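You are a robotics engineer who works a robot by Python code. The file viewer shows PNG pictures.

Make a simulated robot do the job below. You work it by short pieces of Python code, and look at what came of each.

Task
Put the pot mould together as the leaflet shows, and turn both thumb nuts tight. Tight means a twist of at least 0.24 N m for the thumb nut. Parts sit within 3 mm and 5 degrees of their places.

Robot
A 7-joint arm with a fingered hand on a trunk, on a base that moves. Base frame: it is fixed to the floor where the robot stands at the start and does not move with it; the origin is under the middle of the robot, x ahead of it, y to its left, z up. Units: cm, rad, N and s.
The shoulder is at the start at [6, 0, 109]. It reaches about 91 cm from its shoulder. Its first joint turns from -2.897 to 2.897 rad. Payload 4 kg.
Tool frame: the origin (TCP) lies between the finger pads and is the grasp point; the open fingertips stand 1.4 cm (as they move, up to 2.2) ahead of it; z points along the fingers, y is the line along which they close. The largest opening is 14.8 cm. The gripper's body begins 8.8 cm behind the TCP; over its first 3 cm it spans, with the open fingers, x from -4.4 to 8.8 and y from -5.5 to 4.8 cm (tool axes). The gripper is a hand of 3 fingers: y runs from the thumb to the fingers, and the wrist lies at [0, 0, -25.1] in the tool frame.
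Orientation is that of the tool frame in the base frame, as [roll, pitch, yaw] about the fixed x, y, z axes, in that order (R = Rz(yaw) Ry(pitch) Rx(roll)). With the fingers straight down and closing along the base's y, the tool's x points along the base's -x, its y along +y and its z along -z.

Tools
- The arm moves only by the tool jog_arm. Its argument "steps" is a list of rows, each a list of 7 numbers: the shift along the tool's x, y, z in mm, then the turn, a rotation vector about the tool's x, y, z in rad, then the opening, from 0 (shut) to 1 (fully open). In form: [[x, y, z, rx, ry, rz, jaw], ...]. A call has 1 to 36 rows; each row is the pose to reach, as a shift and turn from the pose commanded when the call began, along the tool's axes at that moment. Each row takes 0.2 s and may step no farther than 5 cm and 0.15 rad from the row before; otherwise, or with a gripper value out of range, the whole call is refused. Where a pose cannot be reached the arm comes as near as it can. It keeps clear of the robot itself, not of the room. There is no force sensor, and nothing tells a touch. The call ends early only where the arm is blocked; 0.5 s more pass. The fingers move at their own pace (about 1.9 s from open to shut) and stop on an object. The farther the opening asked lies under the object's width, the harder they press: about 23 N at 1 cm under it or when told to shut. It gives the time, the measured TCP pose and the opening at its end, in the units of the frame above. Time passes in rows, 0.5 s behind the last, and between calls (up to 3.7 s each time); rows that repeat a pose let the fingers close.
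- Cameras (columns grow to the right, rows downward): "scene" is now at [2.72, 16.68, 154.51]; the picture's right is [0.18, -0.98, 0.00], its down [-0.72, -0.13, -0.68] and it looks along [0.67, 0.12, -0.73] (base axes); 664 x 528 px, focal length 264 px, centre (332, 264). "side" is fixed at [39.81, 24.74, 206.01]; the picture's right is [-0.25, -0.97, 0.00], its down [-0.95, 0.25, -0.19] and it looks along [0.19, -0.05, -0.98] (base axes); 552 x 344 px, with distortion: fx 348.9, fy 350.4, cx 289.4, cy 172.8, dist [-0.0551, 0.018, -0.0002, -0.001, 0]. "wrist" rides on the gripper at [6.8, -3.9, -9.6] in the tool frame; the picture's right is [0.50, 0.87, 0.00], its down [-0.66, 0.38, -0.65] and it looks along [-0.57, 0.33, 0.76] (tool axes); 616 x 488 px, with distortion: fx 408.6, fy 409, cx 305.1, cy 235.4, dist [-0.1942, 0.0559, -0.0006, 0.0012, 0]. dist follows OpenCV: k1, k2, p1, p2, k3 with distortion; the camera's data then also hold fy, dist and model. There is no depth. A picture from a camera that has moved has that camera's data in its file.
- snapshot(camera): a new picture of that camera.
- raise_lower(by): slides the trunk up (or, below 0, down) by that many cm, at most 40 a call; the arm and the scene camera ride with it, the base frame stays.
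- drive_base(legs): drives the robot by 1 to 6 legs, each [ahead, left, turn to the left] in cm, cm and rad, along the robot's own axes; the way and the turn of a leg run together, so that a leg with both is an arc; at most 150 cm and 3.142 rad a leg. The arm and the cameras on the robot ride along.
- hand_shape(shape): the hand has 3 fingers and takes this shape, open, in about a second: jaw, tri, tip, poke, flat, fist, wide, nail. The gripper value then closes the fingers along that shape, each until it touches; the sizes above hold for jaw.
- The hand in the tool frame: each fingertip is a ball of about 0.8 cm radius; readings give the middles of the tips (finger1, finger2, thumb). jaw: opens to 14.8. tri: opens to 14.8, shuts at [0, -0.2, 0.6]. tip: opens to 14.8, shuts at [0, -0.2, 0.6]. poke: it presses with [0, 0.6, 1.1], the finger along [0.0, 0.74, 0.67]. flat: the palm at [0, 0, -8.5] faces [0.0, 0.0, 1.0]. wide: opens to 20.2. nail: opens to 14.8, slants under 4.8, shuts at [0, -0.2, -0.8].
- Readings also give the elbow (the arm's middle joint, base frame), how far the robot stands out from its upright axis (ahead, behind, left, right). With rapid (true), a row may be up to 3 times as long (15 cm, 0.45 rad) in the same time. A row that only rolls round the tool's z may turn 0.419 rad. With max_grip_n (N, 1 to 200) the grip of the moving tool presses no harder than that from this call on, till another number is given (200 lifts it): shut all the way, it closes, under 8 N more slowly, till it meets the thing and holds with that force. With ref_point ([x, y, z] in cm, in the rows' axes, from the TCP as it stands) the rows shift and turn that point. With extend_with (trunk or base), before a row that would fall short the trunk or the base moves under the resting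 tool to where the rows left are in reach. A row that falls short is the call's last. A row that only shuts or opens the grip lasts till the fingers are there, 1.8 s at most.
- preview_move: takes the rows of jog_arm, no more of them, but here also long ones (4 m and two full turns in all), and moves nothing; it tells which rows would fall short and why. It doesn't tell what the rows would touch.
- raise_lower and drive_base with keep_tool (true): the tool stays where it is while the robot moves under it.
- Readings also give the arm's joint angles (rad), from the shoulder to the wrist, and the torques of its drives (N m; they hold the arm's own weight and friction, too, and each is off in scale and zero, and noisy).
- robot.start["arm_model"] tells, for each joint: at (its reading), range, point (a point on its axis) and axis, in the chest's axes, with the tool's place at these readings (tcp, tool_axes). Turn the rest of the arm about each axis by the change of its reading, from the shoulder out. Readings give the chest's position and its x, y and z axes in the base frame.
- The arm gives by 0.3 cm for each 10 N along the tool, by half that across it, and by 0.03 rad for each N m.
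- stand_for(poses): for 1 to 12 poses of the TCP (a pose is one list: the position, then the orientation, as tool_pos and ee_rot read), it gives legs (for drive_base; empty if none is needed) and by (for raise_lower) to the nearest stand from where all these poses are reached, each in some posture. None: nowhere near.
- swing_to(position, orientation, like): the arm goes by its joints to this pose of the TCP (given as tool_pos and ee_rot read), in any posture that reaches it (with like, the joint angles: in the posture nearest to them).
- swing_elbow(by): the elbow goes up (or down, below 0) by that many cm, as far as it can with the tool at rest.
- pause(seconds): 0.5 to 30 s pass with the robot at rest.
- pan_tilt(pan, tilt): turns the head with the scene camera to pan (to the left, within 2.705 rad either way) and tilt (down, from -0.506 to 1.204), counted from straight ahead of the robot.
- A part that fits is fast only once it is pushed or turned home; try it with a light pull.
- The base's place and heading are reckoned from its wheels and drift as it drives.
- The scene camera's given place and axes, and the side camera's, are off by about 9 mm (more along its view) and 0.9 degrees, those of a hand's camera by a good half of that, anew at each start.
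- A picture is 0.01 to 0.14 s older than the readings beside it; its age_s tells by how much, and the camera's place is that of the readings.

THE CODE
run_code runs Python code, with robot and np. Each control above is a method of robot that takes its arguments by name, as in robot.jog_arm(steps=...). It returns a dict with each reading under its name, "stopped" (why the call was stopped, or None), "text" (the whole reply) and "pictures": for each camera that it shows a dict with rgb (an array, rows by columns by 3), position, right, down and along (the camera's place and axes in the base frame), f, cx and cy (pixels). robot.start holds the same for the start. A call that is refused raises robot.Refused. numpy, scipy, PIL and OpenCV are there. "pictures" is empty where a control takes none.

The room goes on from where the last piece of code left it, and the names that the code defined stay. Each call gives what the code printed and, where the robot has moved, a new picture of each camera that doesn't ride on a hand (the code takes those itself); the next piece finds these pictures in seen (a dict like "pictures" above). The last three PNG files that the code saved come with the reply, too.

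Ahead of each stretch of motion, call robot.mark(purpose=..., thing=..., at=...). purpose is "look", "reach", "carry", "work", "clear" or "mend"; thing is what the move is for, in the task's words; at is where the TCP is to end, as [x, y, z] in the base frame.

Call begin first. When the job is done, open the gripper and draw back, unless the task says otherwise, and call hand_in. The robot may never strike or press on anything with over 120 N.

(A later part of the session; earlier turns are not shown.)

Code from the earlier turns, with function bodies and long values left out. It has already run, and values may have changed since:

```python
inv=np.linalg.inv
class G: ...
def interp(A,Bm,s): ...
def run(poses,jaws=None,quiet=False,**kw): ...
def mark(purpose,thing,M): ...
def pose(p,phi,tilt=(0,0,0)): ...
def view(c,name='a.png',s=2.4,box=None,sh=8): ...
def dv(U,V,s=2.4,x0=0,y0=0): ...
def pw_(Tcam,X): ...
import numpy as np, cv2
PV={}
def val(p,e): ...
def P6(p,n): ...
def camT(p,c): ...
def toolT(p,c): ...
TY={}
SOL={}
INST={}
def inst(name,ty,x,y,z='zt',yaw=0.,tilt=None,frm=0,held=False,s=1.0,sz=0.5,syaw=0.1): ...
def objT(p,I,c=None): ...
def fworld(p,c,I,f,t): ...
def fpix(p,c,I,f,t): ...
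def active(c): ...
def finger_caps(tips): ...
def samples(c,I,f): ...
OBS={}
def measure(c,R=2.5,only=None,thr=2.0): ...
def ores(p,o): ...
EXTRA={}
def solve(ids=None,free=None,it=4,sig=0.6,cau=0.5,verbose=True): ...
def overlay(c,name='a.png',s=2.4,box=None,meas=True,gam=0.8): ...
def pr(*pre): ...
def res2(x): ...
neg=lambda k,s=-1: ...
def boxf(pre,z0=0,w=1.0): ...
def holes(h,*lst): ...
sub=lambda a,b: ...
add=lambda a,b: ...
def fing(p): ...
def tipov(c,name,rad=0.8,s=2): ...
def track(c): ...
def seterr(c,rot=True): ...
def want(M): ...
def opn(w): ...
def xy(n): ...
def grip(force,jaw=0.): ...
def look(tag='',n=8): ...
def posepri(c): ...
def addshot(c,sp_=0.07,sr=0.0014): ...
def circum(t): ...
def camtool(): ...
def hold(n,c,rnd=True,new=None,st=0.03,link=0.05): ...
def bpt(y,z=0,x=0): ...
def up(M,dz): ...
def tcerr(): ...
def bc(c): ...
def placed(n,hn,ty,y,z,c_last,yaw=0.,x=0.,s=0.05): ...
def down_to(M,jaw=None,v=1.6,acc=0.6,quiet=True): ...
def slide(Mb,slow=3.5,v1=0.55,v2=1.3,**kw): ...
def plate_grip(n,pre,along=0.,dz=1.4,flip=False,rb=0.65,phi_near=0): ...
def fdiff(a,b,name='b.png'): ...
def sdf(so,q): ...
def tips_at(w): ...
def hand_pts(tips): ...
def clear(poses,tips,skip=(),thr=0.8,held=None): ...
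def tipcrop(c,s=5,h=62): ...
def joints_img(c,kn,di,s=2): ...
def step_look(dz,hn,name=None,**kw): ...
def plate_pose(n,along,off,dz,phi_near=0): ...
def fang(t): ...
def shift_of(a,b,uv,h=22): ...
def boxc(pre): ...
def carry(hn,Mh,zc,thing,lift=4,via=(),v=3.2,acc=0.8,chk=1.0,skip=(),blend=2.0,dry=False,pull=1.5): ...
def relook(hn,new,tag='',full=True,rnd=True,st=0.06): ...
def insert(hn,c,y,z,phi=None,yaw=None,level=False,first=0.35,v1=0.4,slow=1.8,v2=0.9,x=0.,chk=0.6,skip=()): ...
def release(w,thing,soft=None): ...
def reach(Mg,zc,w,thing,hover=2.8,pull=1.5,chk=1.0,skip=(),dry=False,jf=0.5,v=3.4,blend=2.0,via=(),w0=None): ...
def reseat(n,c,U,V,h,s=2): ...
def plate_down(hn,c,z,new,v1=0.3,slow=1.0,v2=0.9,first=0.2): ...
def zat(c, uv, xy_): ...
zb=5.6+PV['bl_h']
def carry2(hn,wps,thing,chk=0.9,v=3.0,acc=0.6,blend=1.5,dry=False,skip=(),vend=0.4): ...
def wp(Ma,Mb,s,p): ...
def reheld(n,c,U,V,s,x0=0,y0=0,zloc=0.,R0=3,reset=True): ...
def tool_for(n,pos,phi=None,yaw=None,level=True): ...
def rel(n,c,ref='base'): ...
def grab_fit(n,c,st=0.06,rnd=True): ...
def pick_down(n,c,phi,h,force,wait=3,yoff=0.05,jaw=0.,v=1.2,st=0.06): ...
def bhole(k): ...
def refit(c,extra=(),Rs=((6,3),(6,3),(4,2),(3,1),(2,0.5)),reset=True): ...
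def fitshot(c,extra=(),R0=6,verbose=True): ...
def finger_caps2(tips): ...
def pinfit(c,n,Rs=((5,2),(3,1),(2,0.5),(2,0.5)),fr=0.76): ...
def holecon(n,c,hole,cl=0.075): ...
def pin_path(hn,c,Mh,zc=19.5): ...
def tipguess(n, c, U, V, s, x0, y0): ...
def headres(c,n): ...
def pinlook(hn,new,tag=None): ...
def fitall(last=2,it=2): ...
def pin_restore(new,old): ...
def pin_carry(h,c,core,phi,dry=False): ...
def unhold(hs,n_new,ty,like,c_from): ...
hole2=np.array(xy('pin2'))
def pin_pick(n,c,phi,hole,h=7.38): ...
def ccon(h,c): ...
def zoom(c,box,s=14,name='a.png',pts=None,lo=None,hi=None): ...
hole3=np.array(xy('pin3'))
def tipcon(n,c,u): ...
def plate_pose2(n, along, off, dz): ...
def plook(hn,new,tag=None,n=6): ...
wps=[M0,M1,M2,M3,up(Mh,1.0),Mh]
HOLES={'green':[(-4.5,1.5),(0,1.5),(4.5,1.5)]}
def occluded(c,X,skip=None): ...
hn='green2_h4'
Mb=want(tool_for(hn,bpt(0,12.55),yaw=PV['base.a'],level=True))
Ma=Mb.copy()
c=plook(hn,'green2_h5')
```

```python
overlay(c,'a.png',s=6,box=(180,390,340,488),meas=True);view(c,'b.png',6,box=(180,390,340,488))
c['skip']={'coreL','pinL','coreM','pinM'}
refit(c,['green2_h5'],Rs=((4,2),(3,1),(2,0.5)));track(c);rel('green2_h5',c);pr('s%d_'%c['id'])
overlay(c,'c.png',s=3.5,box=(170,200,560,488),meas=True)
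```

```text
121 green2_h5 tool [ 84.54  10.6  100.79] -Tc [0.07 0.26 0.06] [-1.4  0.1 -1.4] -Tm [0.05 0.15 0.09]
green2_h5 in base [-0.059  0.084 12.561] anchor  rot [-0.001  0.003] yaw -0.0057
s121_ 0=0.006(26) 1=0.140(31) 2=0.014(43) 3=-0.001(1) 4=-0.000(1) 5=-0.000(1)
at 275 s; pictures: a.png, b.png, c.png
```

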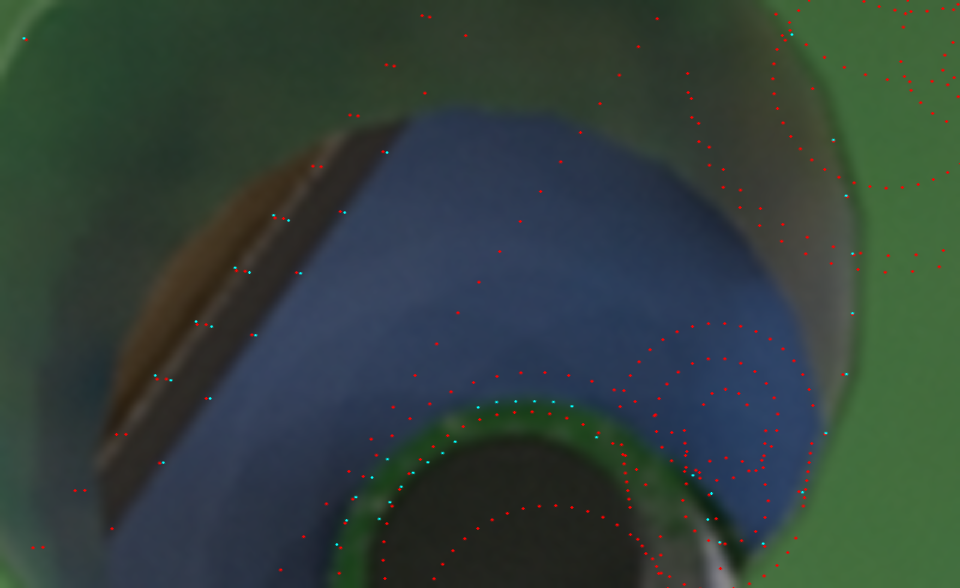

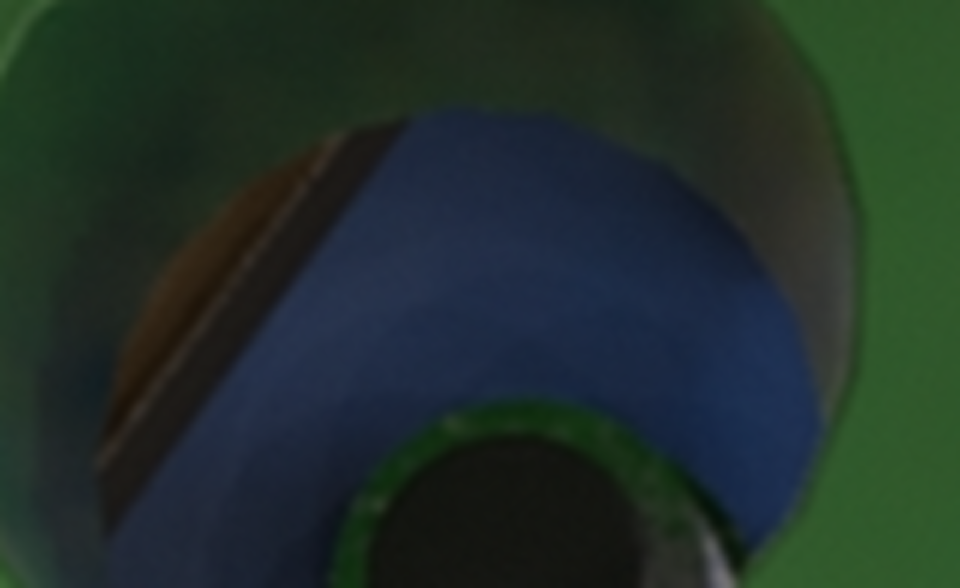

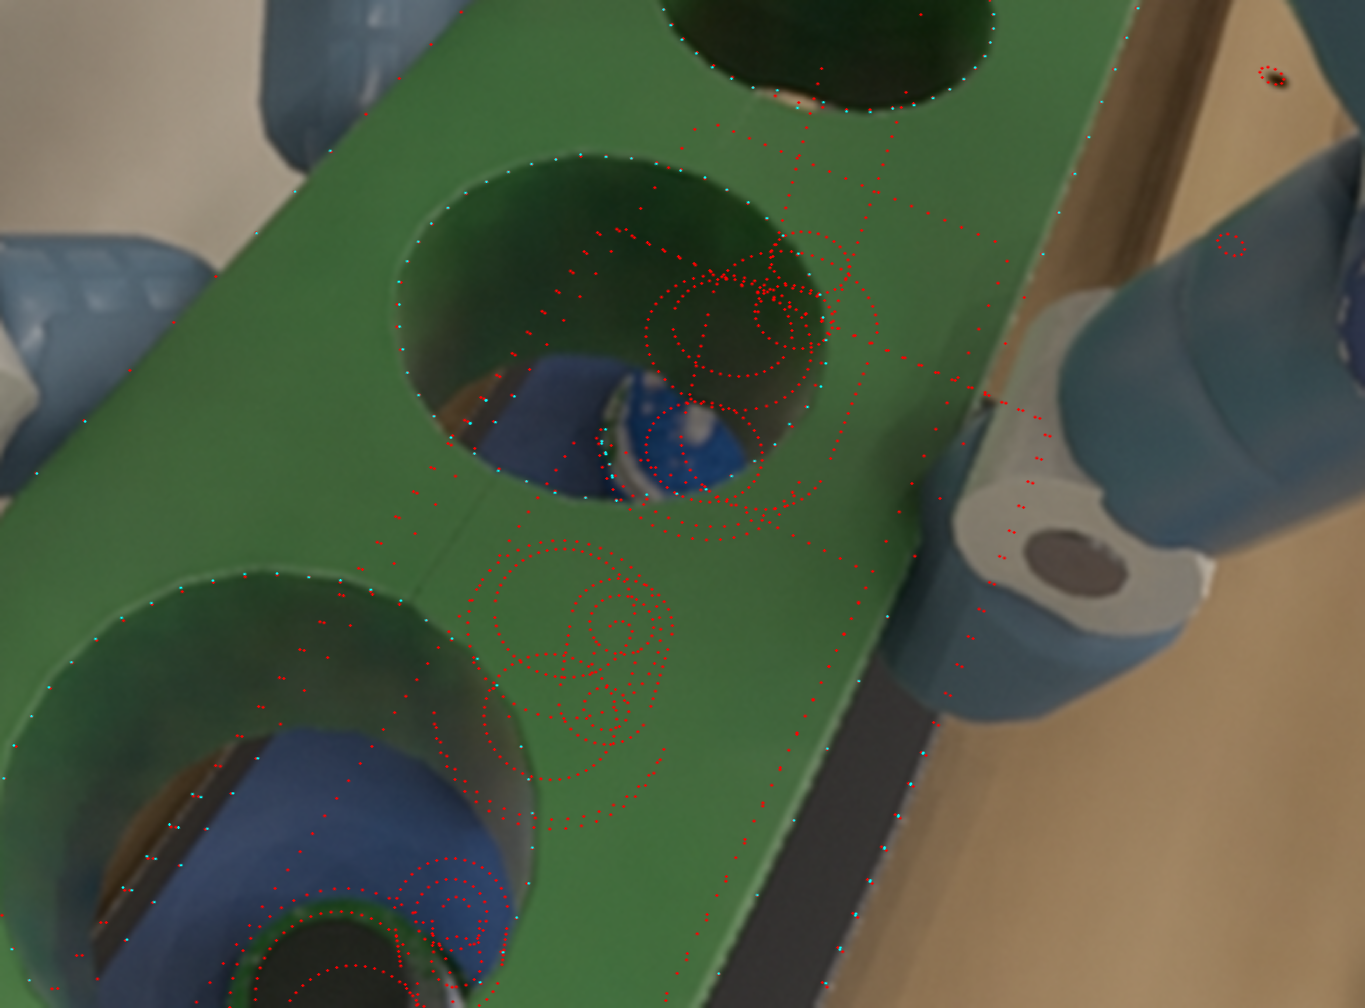

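```python
def ptcon(key,c,n,loc,u,sg=0.5):
    I=INST[n]
    def fn(p):
        X=(objT(p,I,c)@[*loc,1])[:3];return (pw_(camT(p,c),X[None])[0]-u)/sg
    EXTRA[key]=fn
c['skip']=set();OBS[c['id']]=[o for o in OBS[c['id']] if o['I']['held']]
ptcon('tmp',c,'pinL',(0,0,0),dv(505,568,6,180,390));solve([c['id']],free=lambda k:k.startswith('s%d_'%c['id']),it=2);EXTRA.pop('tmp')
refit(c,['green2_h5'],Rs=((2,1),(2,0.5),(2,0.5)),reset=False);track(c);rel('green2_h5',c);pr('s%d_'%c['id'])
overlay(c,'c.png',s=3.5,box=(170,200,560,488),meas=True)
```

```text
fit n 234 median 0.21 px >1px 0.06
121 green2_h5 tool [ 84.55  10.52 100.76] -Tc [0.08 0.19 0.03] [-1.6  0.2 -1.4] -Tm [0.07 0.08 0.06]
green2_h5 in base [-0.046  0.013 12.534] anchor  rot [-0.001  0.003] yaw -0.0057
s121_ 0=-0.017(19) 1=0.170(21) 2=0.080(30) 3=-0.001(1) 4=-0.000(1) 5=-0.000(1)
at 275 s; pictures: c.png
```

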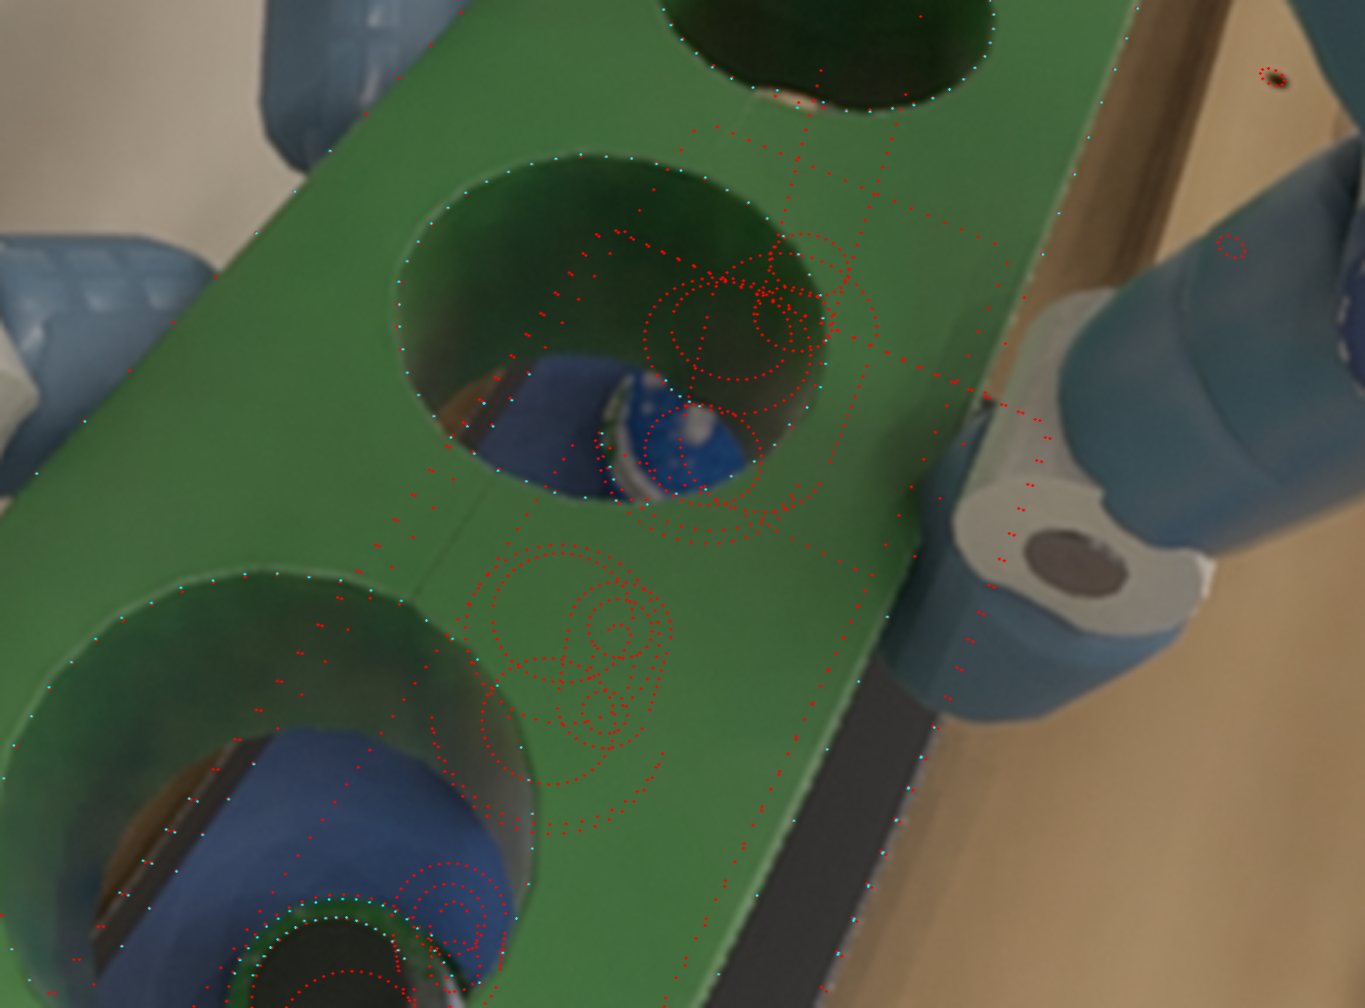

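```python
hn='green2_h5'
insert(hn,c,0,10.9,yaw=PV['base.a'],level=True,first=0.15,v1=0.3,slow=3,chk=0.2)
c=plook(hn,'green2_h6');overlay(c,'a.png',s=2.0,meas=True)
```

```text
clear {}
 t 276.3 pos [84.47 10.39 99.09] err [-0.04  0.07 -0.01] [ 0.    -0.     0.001] w 6.21 tips [[1.5, 1.65, 0.14], [-1.72, 1.53, 0.16], [-0.02, -4.9, 0.6]] stop None
122 green2_h6 tool [84.57 10.49 99.17] -Tc [0.06 0.16 0.07] [-0.3  0.5  1.6] -Tm [0.1  0.09 0.08]
green2_h6. x=0.028(8) y=-1.618(12) z=-2.256(10) a=1.554(1) tx=0.013(4) ty=0.025(1)
green2_h6 in base [-0.001 -0.027 10.934] anchor  rot [ 0.    -0.003] yaw 0.0013
[-0.22, -15.94, -3.78, -11.2, -0.3, -0.3, -0.1] 276.3
at 276 s; pictures: scene, side, a.png
```

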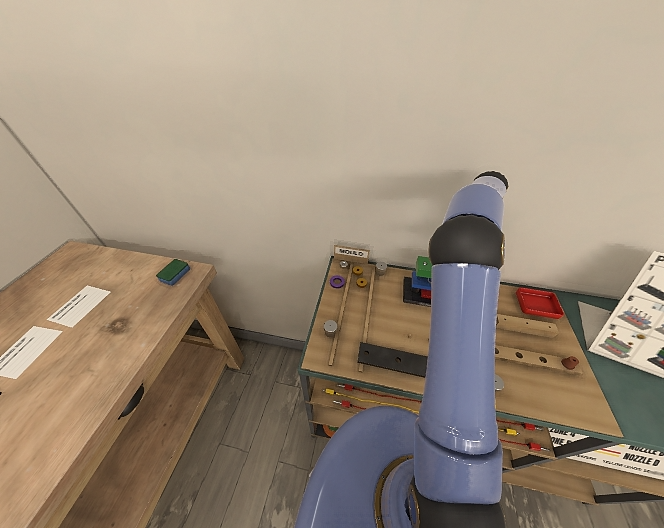

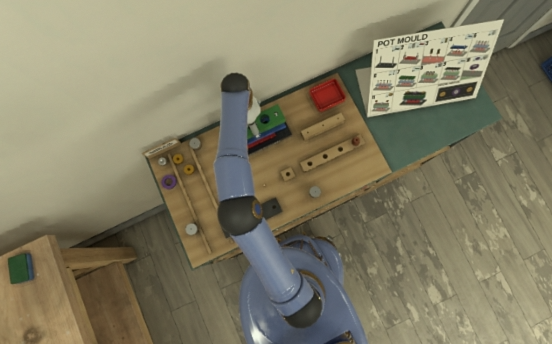

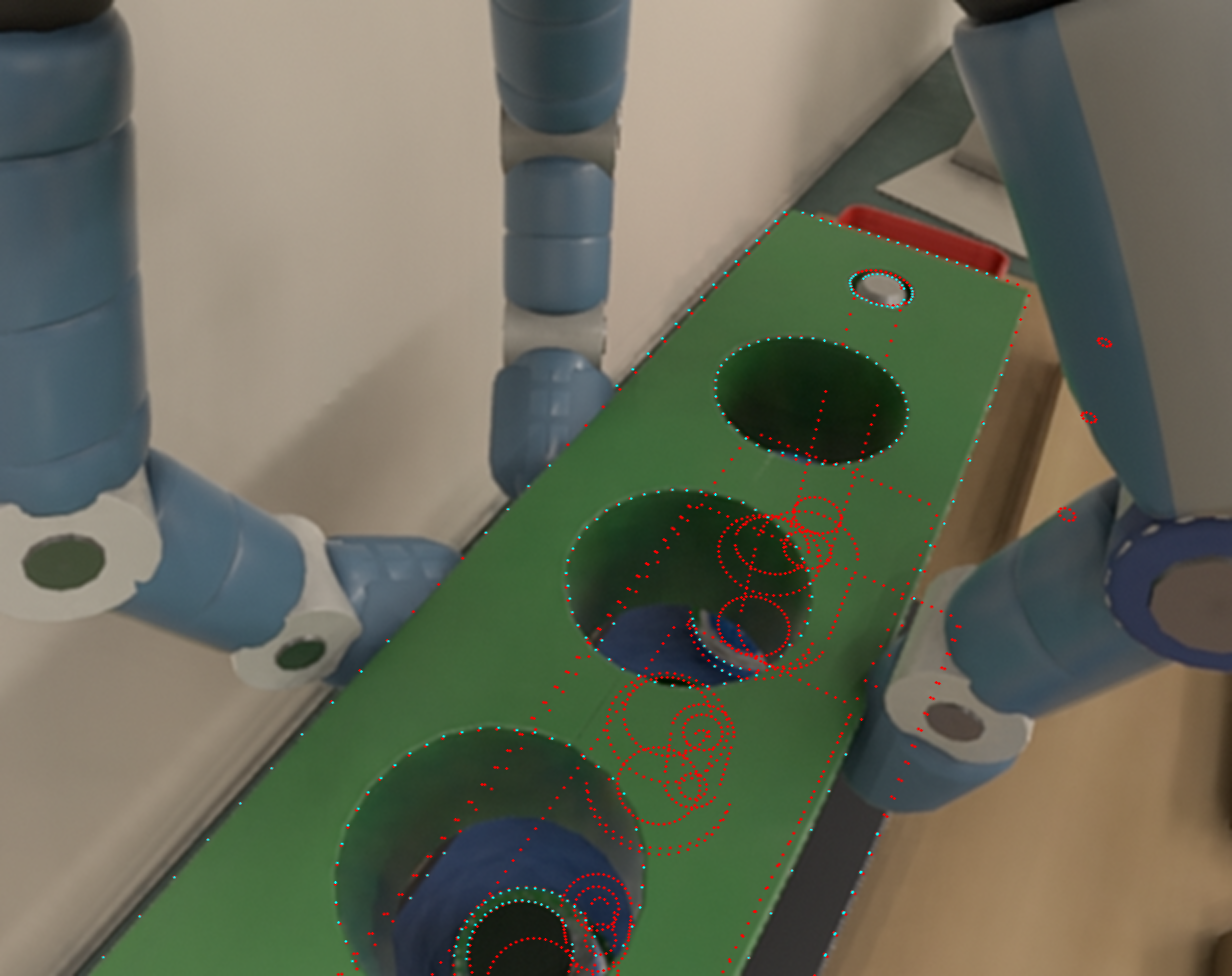

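```python
hn='green2_h6'
insert(hn,c,0,zb-0.08,yaw=PV['base.a'],level=True,first=0.3,v1=0.45,slow=1.0,v2=0.6,chk=0.2)
c=plook(hn,'green2_h7');overlay(c,'a.png',s=2.0,meas=False)
```

```text
clear {}
 t 278.3 pos [84.59 10.46 95.36] err [0.07 0.11 0.31] [-0.004  0.001  0.001] w 6.2 tips [[1.5, 1.65, 0.14], [-1.72, 1.53, 0.16], [-0.02, -4.9, 0.6]] stop None
123 green2_h7 tool [84.54 10.49 95.28] -Tc [0.02 0.14 0.23] [-2.3  2.8  1.7] -Tm [-0.05  0.03 -0.08]
green2_h7. x=0.022(9) y=-1.628(10) z=-2.262(10) a=1.555(1) tx=0.008(3) ty=0.030(1)
green2_h7 in base [-0.056 -0.018  7.045] anchor  rot [0.003 0.008] yaw 0.0013
[0.43, -13.41, -3.11, -8.23, -0.46, 0.16, -0.07] 278.3
at 279 s; pictures: scene, side, a.png
```

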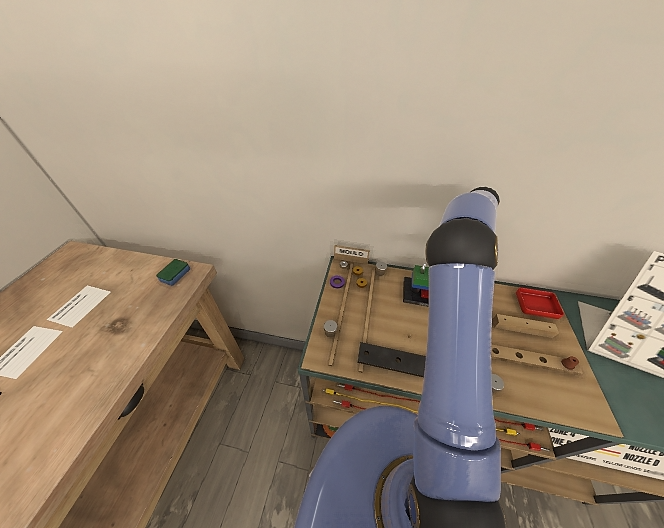

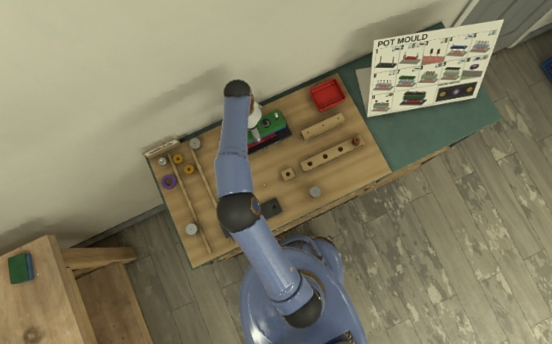

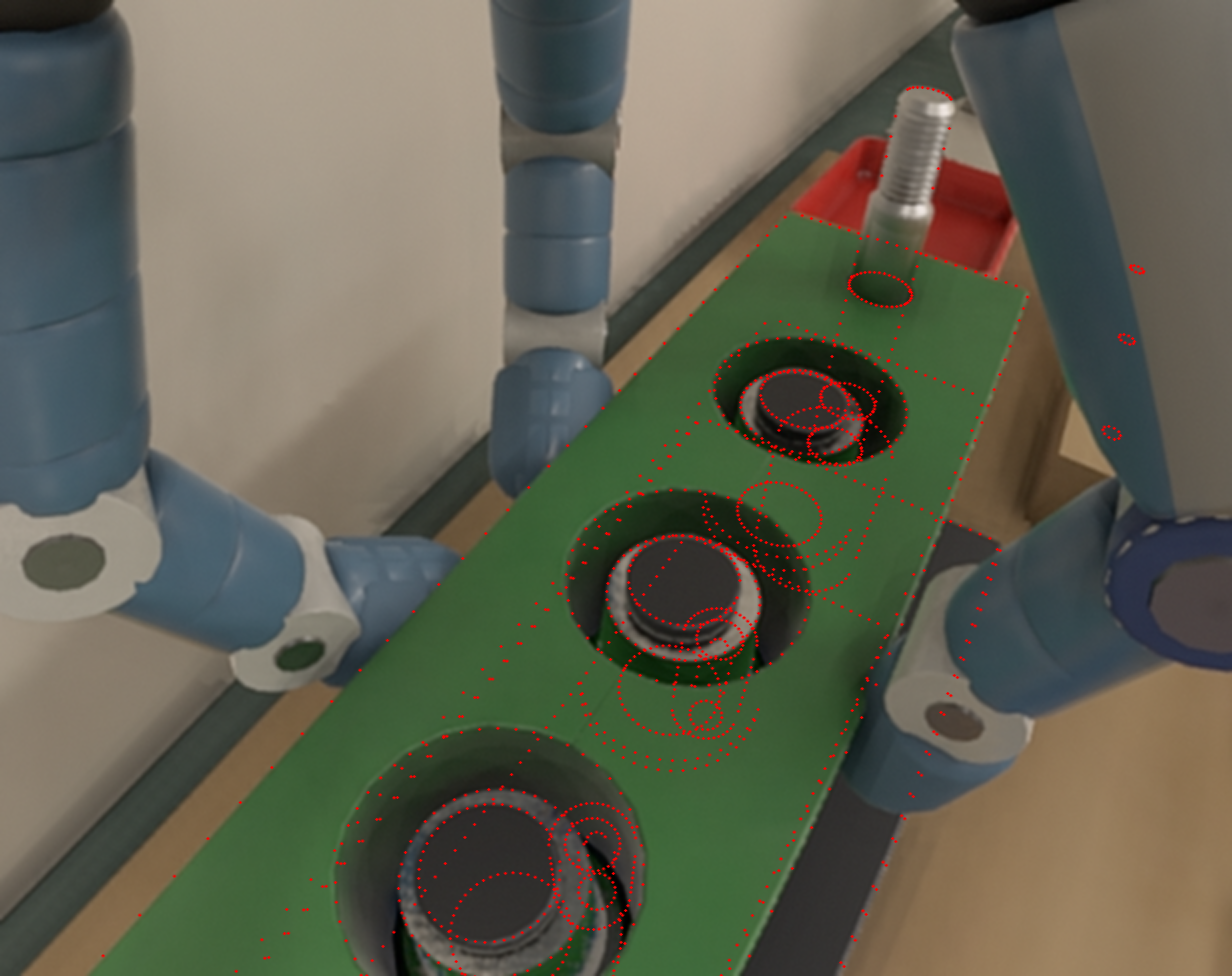

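```python
release(9.8,'green plate')
placed('greenP','green2_h7','green',0,7.02,c,s=0.04)
c=look('green released');fitshot(c,['greenP'],R0=3);fitall(1,2);pr('greenP.','gr_','pl_','plugA.','plugB.','plugC.');track(c);overlay(c,'a.png',s=2.0,meas=True)
print(TY['plug'],[[val(PV,e) if not isinstance(e,str) or e in PV else e for e in f[1:]] for f in TY['plug']])
tcerr();Mg=want(pose([*xy('plugC'),PV['zt']+3.7],-60))
reach(Mg,PV['zt']+17,5.0,'plug',hover=3.2,jf=1.6,chk=0.9,dry=True)
```

```text
fit n 37859 median 0.23 px >1px 0.07
greenP. x=-0.032(6) y=-0.043(11) z=7.019(14) a=-0.000(1)
gr_ L=20.992(12) W=5.573(4) h=2.946(7) r1=0.642(2) r2=1.640(1)
pl_ r=1.910(7) h=3.669(9) hh=1.000(300) rb=1.603(13)
plugA. x=89.625(16) y=30.495(14) a=-0.007(65)
plugB. x=63.057(17) y=43.205(20) a=0.171(30)
plugC. x=55.916(20) y=0.880(19) a=-0.095(36)
124 green released tool [84.59 10.49 95.07] -Tc [0.07 0.14 0.02] [-2.4  3.7  2.6] -Tm [0.02 0.09 0.03]
[('c', 0, 0, 'pl_h', 'pl_r', 'all', 0.8), ('s', 0, 0, 0, <function <lambda>.<locals>.<lambda> at 0x7fc48d336160>, 'pl_rb', 'pl_rb', 0.5), ('c', 0, 0, 0, 'pl_rb', 'front', 0.5)] [[0, 0, np.float64(3.6689307877985025), np.float64(1.910077973509109), 'all', 0.8], [0, 0, 0, np.float64(2.669159592391603), np.float64(1.6034429723308237), np.float64(1.6034429723308237), 0.5], [0, 0, 0, np.float64(1.6034429723308237), 'front', 0.5]]
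clear {'f1tip-greenP': '0.80@0%', 'f1-greenP': '0.65@0%', 'f2-greenP': '0.80@0%', 'thtip-greenP': '0.50@7%', 'th-greenP': '0.38@0%'}
clear {'f1tip-plugC': '0.52@97%', 'f1tip-plugC1': '0.82@97%', 'f1-plugC': '0.65@99%', 'f2tip-plugC': '0.60@97%', 'f2-plugC': '0.73@99%', 'thtip-plugC': '0.65@97%', 'th-plugC': '0.79@99%'}
at 281 s; pictures: scene, side, a.png
```

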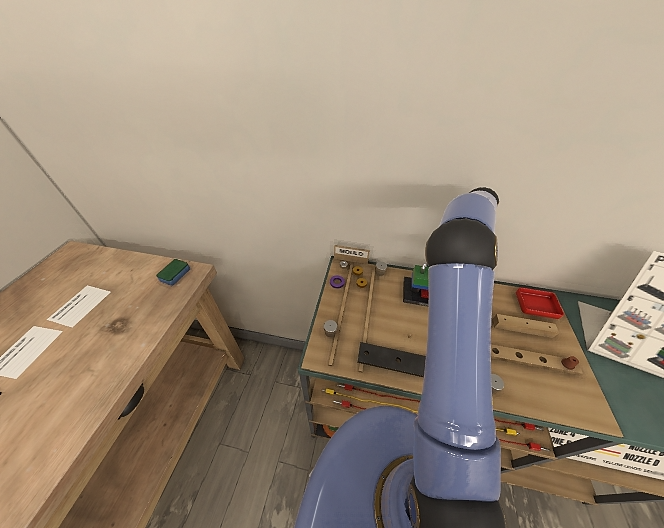

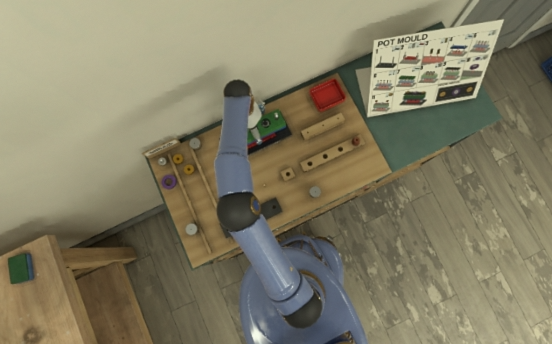

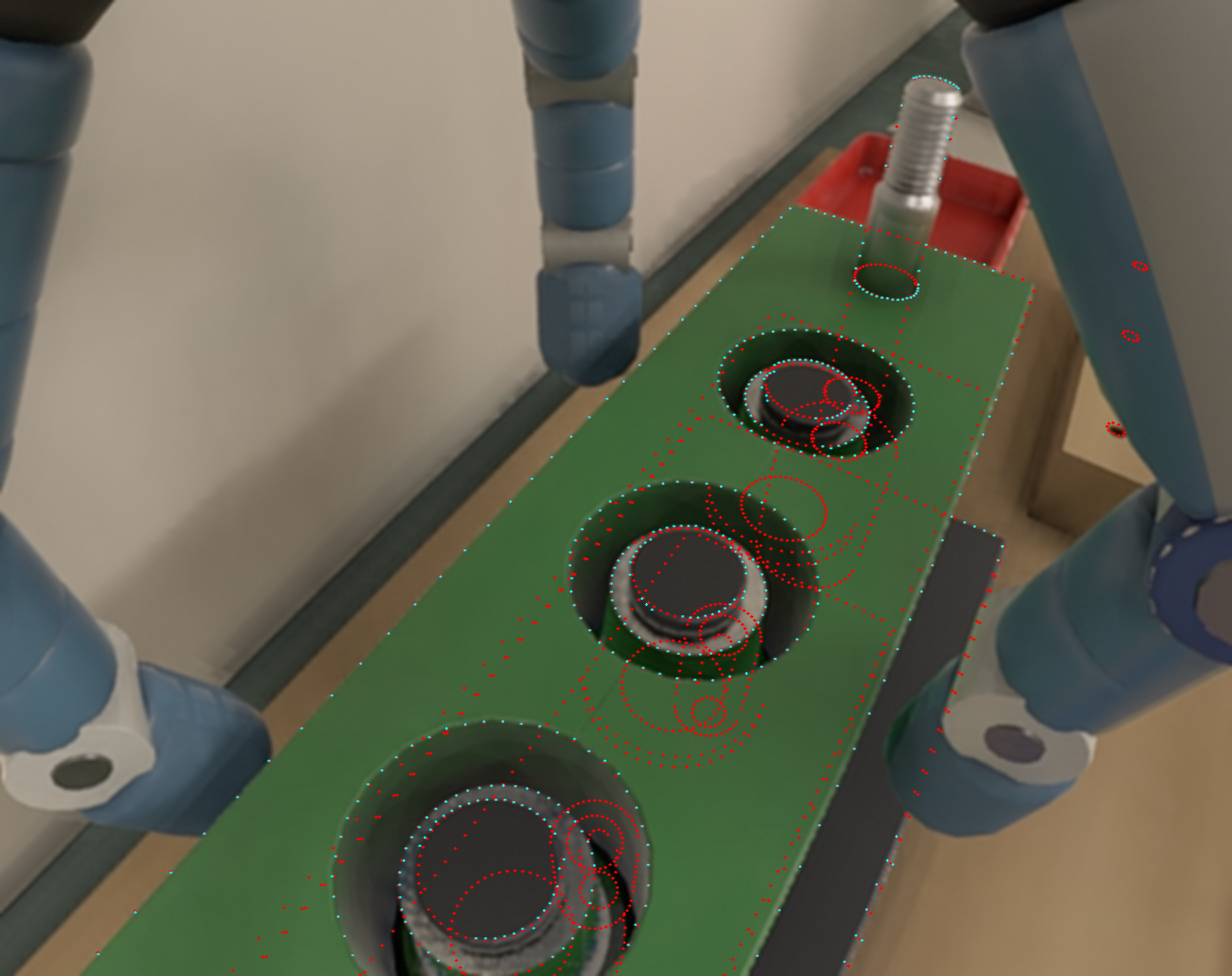

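```python
reach(Mg,PV['zt']+16.5,5.0,'plug',hover=3.0,jf=1.6,chk=0.3)
c=look('plugC hover');fitshot(c,['plugC']);fitall(1,2);pr('plugC.','pl_');track(c);overlay(c,'a.png',s=2.0,meas=True)
```

```text
clear {}
clear {}
 t 284.8 pos [55.86  0.79 92.62] err [-0.02 -0.02 -0.04] [ 0.001 -0.001 -0.   ] w 5.08 tips [[2.91, 1.63, 0.62], [-2.94, 1.67, 0.6], [-0.08, -3.25, 0.6]] stop None
fit n 38118 median 0.23 px >1px 0.07
plugC. x=55.882(19) y=0.892(17) a=-0.077(47)
pl_ r=1.910(6) h=3.669(9) hh=1.000(300) rb=1.601(13)
125 plugC hover tool [55.92  0.97 92.62] -Tc [ 0.04  0.16 -0.04] [-0.9 -0.2  1.2] -Tm [ 0.06  0.18 -0.  ]
at 285 s; pictures: scene, side, a.png
```

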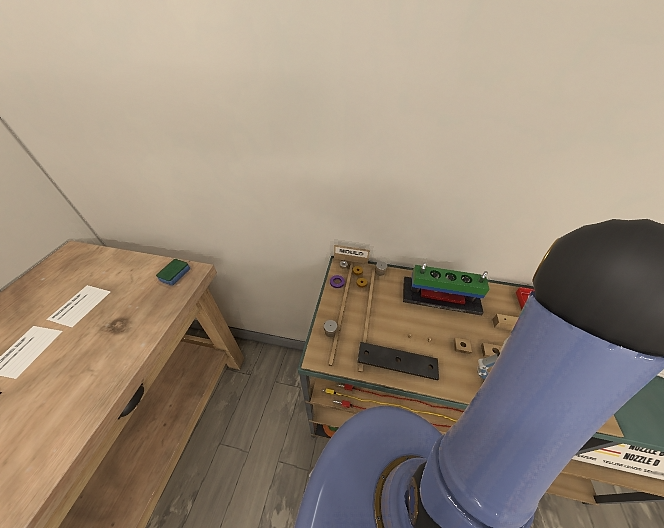

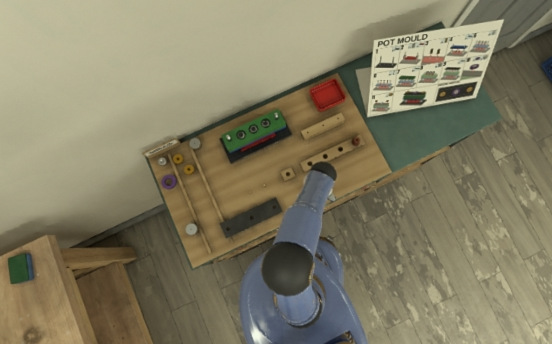

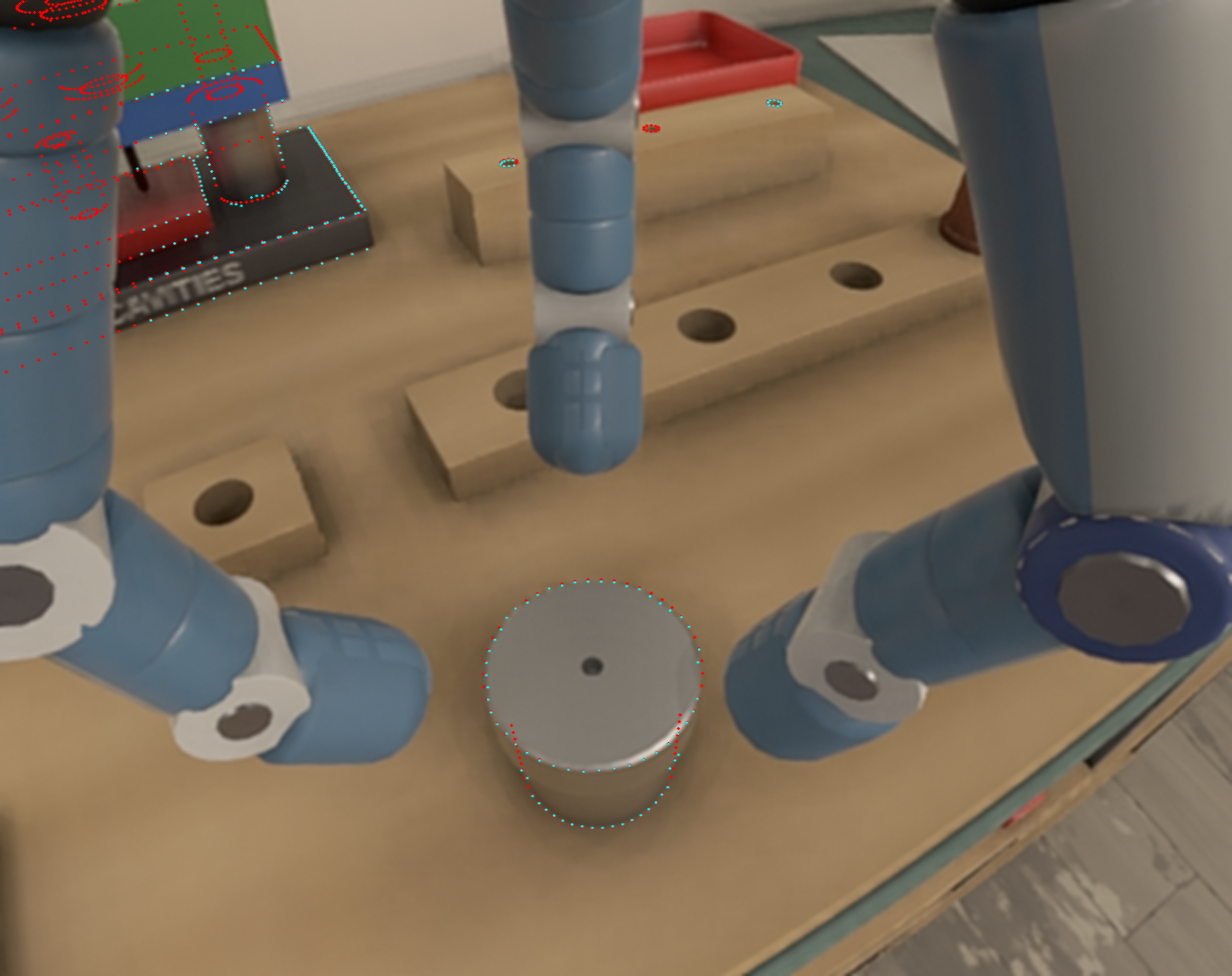

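```python
c=pick_down('plugC',c,-60,3.62,14,wait=5,st=0.03);track(c);overlay(c,'a.png',s=3.5,box=(150,200,450,440),meas=True)
def ghole(k):
    M=inv(objT(PV,INST['base']))@objT(PV,INST['greenP']);return (M@[0,k*PV['E'],0,1])[:2]
zg=PV['greenP.z']+PV['gr_h'];print(zg)
hx,hy=ghole(-1);tcerr()
Mh=want(tool_for('plugC_h',bpt(hy,zg+0.6,hx),phi=-60,level=False))
carry('plugC_h',Mh,PV['zt']+18,'plug',dry=True,chk=1.2);
```

```text
t 288.3 pos [55.67  0.74 89.49] err [-0.13  0.03 -0.17] [ 0.001 -0.001 -0.   ] w 3.47 tips [[2.13, 1.27, 0.46], [-2.14, 1.27, 0.54], [0.04, -2.29, 0.4]] stop None
plugC_h. x=0.006(37) y=0.115(46) z=-3.674(37) a=0.967(100) tx=-0.004(12) ty=-0.002(9)
126 plugC grip tool [55.74  0.82 89.65] -Tc [-0.07  0.12 -0.01] [-0.1 -1.   0.6] -Tm [0.07 0.08 0.16]
9.967704872526927
clear {'HELD-coreR': '0.98@99%', 'HELD-pinR': '0.89@99%', 'HELD-greenP': '0.55@99%'}
at 288 s; pictures: scene, side, a.png
```

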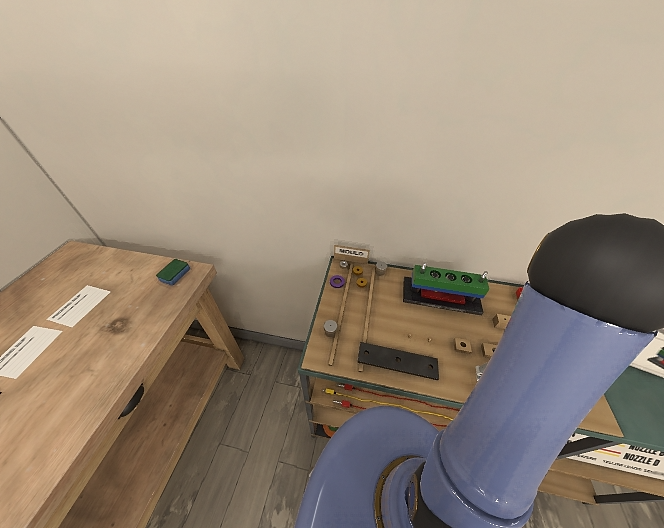

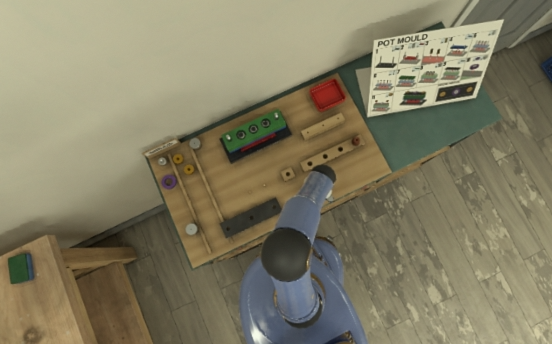

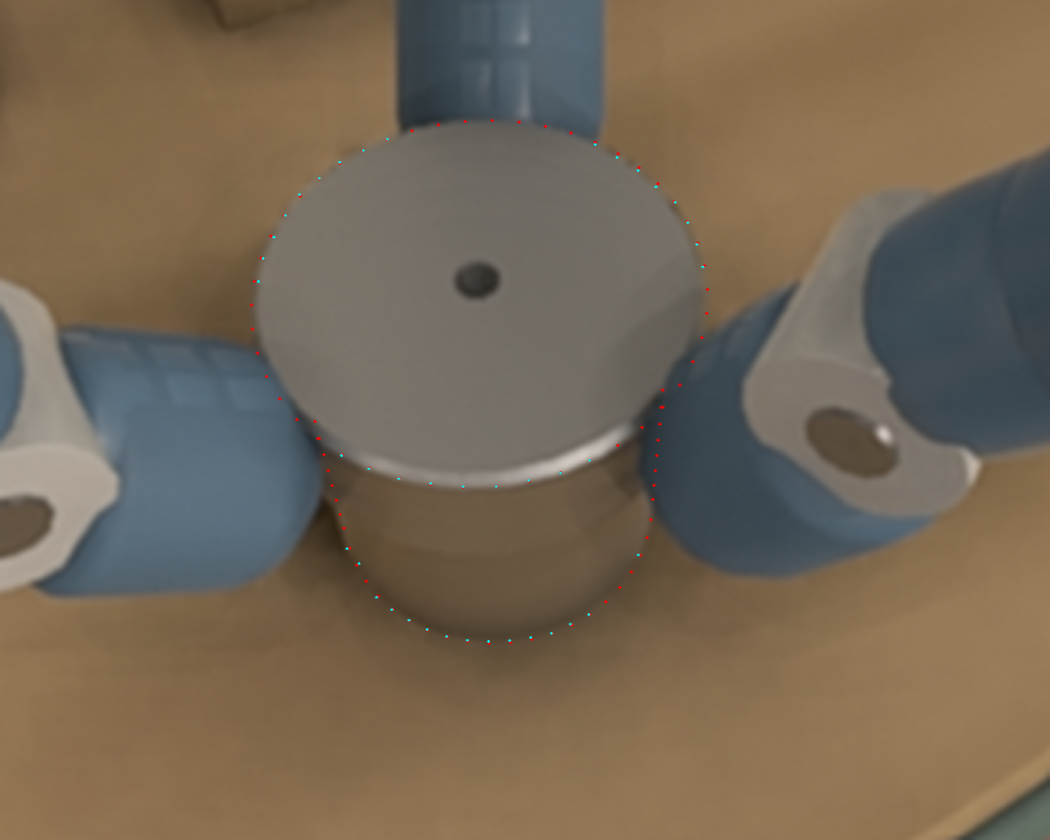

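```python
mark('carry','plug',Mh)
M=G.Tc.copy();run([up(M,0.4),up(M,1.0),up(M,1.6)])
c=relook('plugC_h','plugC_h2',full=False,st=0.03);print(G.last['joint torques'])
```

```text
t 289.3 pos [55.73  0.89 91.24] err [-0.07  0.18 -0.02] [ 0.001 -0.001 -0.   ] w 3.47 tips [[2.13, 1.27, 0.46], [-2.14, 1.27, 0.54], [0.04, -2.29, 0.4]] stop None
127 plugC_h2 tool [55.73  0.86 91.24] -Tc [-0.08  0.16 -0.01] [-0.2 -1.6 -0.2] -Tm [-0.   -0.03  0.  ]
plugC_h2. x=0.003(57) y=0.136(43) z=-3.670(46) a=0.967(100) tx=-0.001(11) ty=-0.004(12)
plugC_h2 in base [-26.936  -9.888   1.575] anchor  rot [-0.004 -0.003] yaw -0.0656
[-0.08, -6.26, -1.01, -6.69, -0.09, -0.12, -0.08]
at 289 s; pictures: scene, side
```

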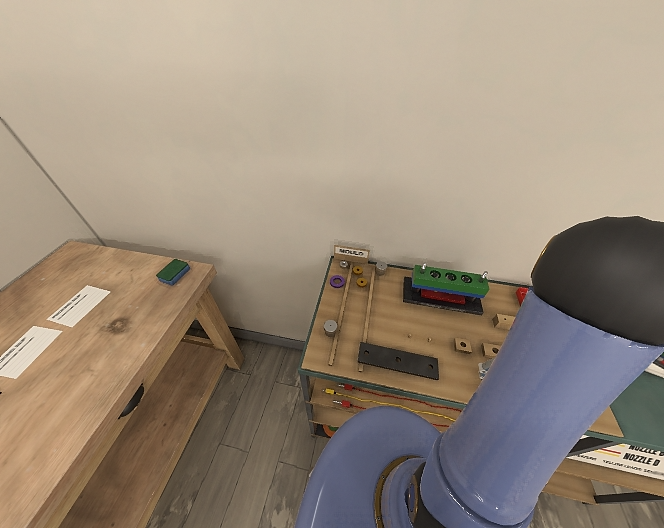

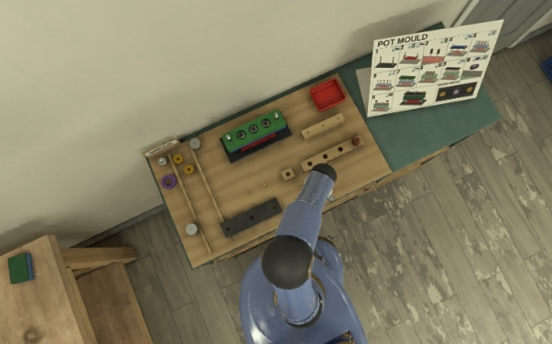

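```python
def diag(Mh,zc,lift=3,f1=0.45,pull=1.0,top=1.2):
    A=G.Tc.copy();M0=up(A,lift);M1=interp(A,Mh,f1);M1[2,3]=zc-1.0
    d=Mh[:3,3]-A[:3,3];d[2]=0;d/=np.linalg.norm(d);M2=Mh.copy();M2[:3,3]-=d*pull;M2[2,3]=zc
    return [M0,M1,M2,up(Mh,top),Mh]
hn='plugC_h2'
Mh=want(tool_for(hn,bpt(hy,zg+0.6,hx),phi=-60,level=False));wps=diag(Mh,PV['zt']+17.8)
carry2(hn,wps,'plug',chk=1.0,dry=True,acc=0.7)
```

```text
clear {'HELD-coreR': '0.99@98%', 'HELD-pinR': '0.89@98%', 'HELD-greenP': '0.55@98%'}
at 289 s; pictures: none, as the robot has not moved
```

```python
carry2(hn,wps,'plug',chk=0.4,acc=0.7)
c=relook(hn,'plugC_h3',st=0.03);print(ghole(-1));overlay(c,'a.png',s=2.0,meas=True);overlay(c,'b.png',s=5,box=(190,220,400,420),meas=True)
```

```text
clear {}
 t 293.2 pos [ 82.88   5.83 100.21] err [0.21 0.09 0.02] [ 0.001 -0.001 -0.   ] w 3.44 tips [[2.16, 1.25, 0.48], [-2.14, 1.27, 0.54], [0.04, -2.29, 0.4]] stop None
fit n 38901 median 0.23 px >1px 0.07
128 plugC_h3 tool [ 82.84   5.89 100.16] -Tc [ 0.16  0.14 -0.03] [ 1.3 -1.3 -0.6] -Tm [-0.04  0.05 -0.05]
plugC_h3. x=0.017(31) y=0.148(28) z=-3.681(47) a=0.975(100) tx=-0.003(8) ty=0.003(7)
plugC_h3 in base [ 0.124 -4.474 10.485] anchor  rot [0.002 0.003] yaw -0.0584
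[-0.029 -4.546]
at 293 s; pictures: scene, side, a.png, b.png
```

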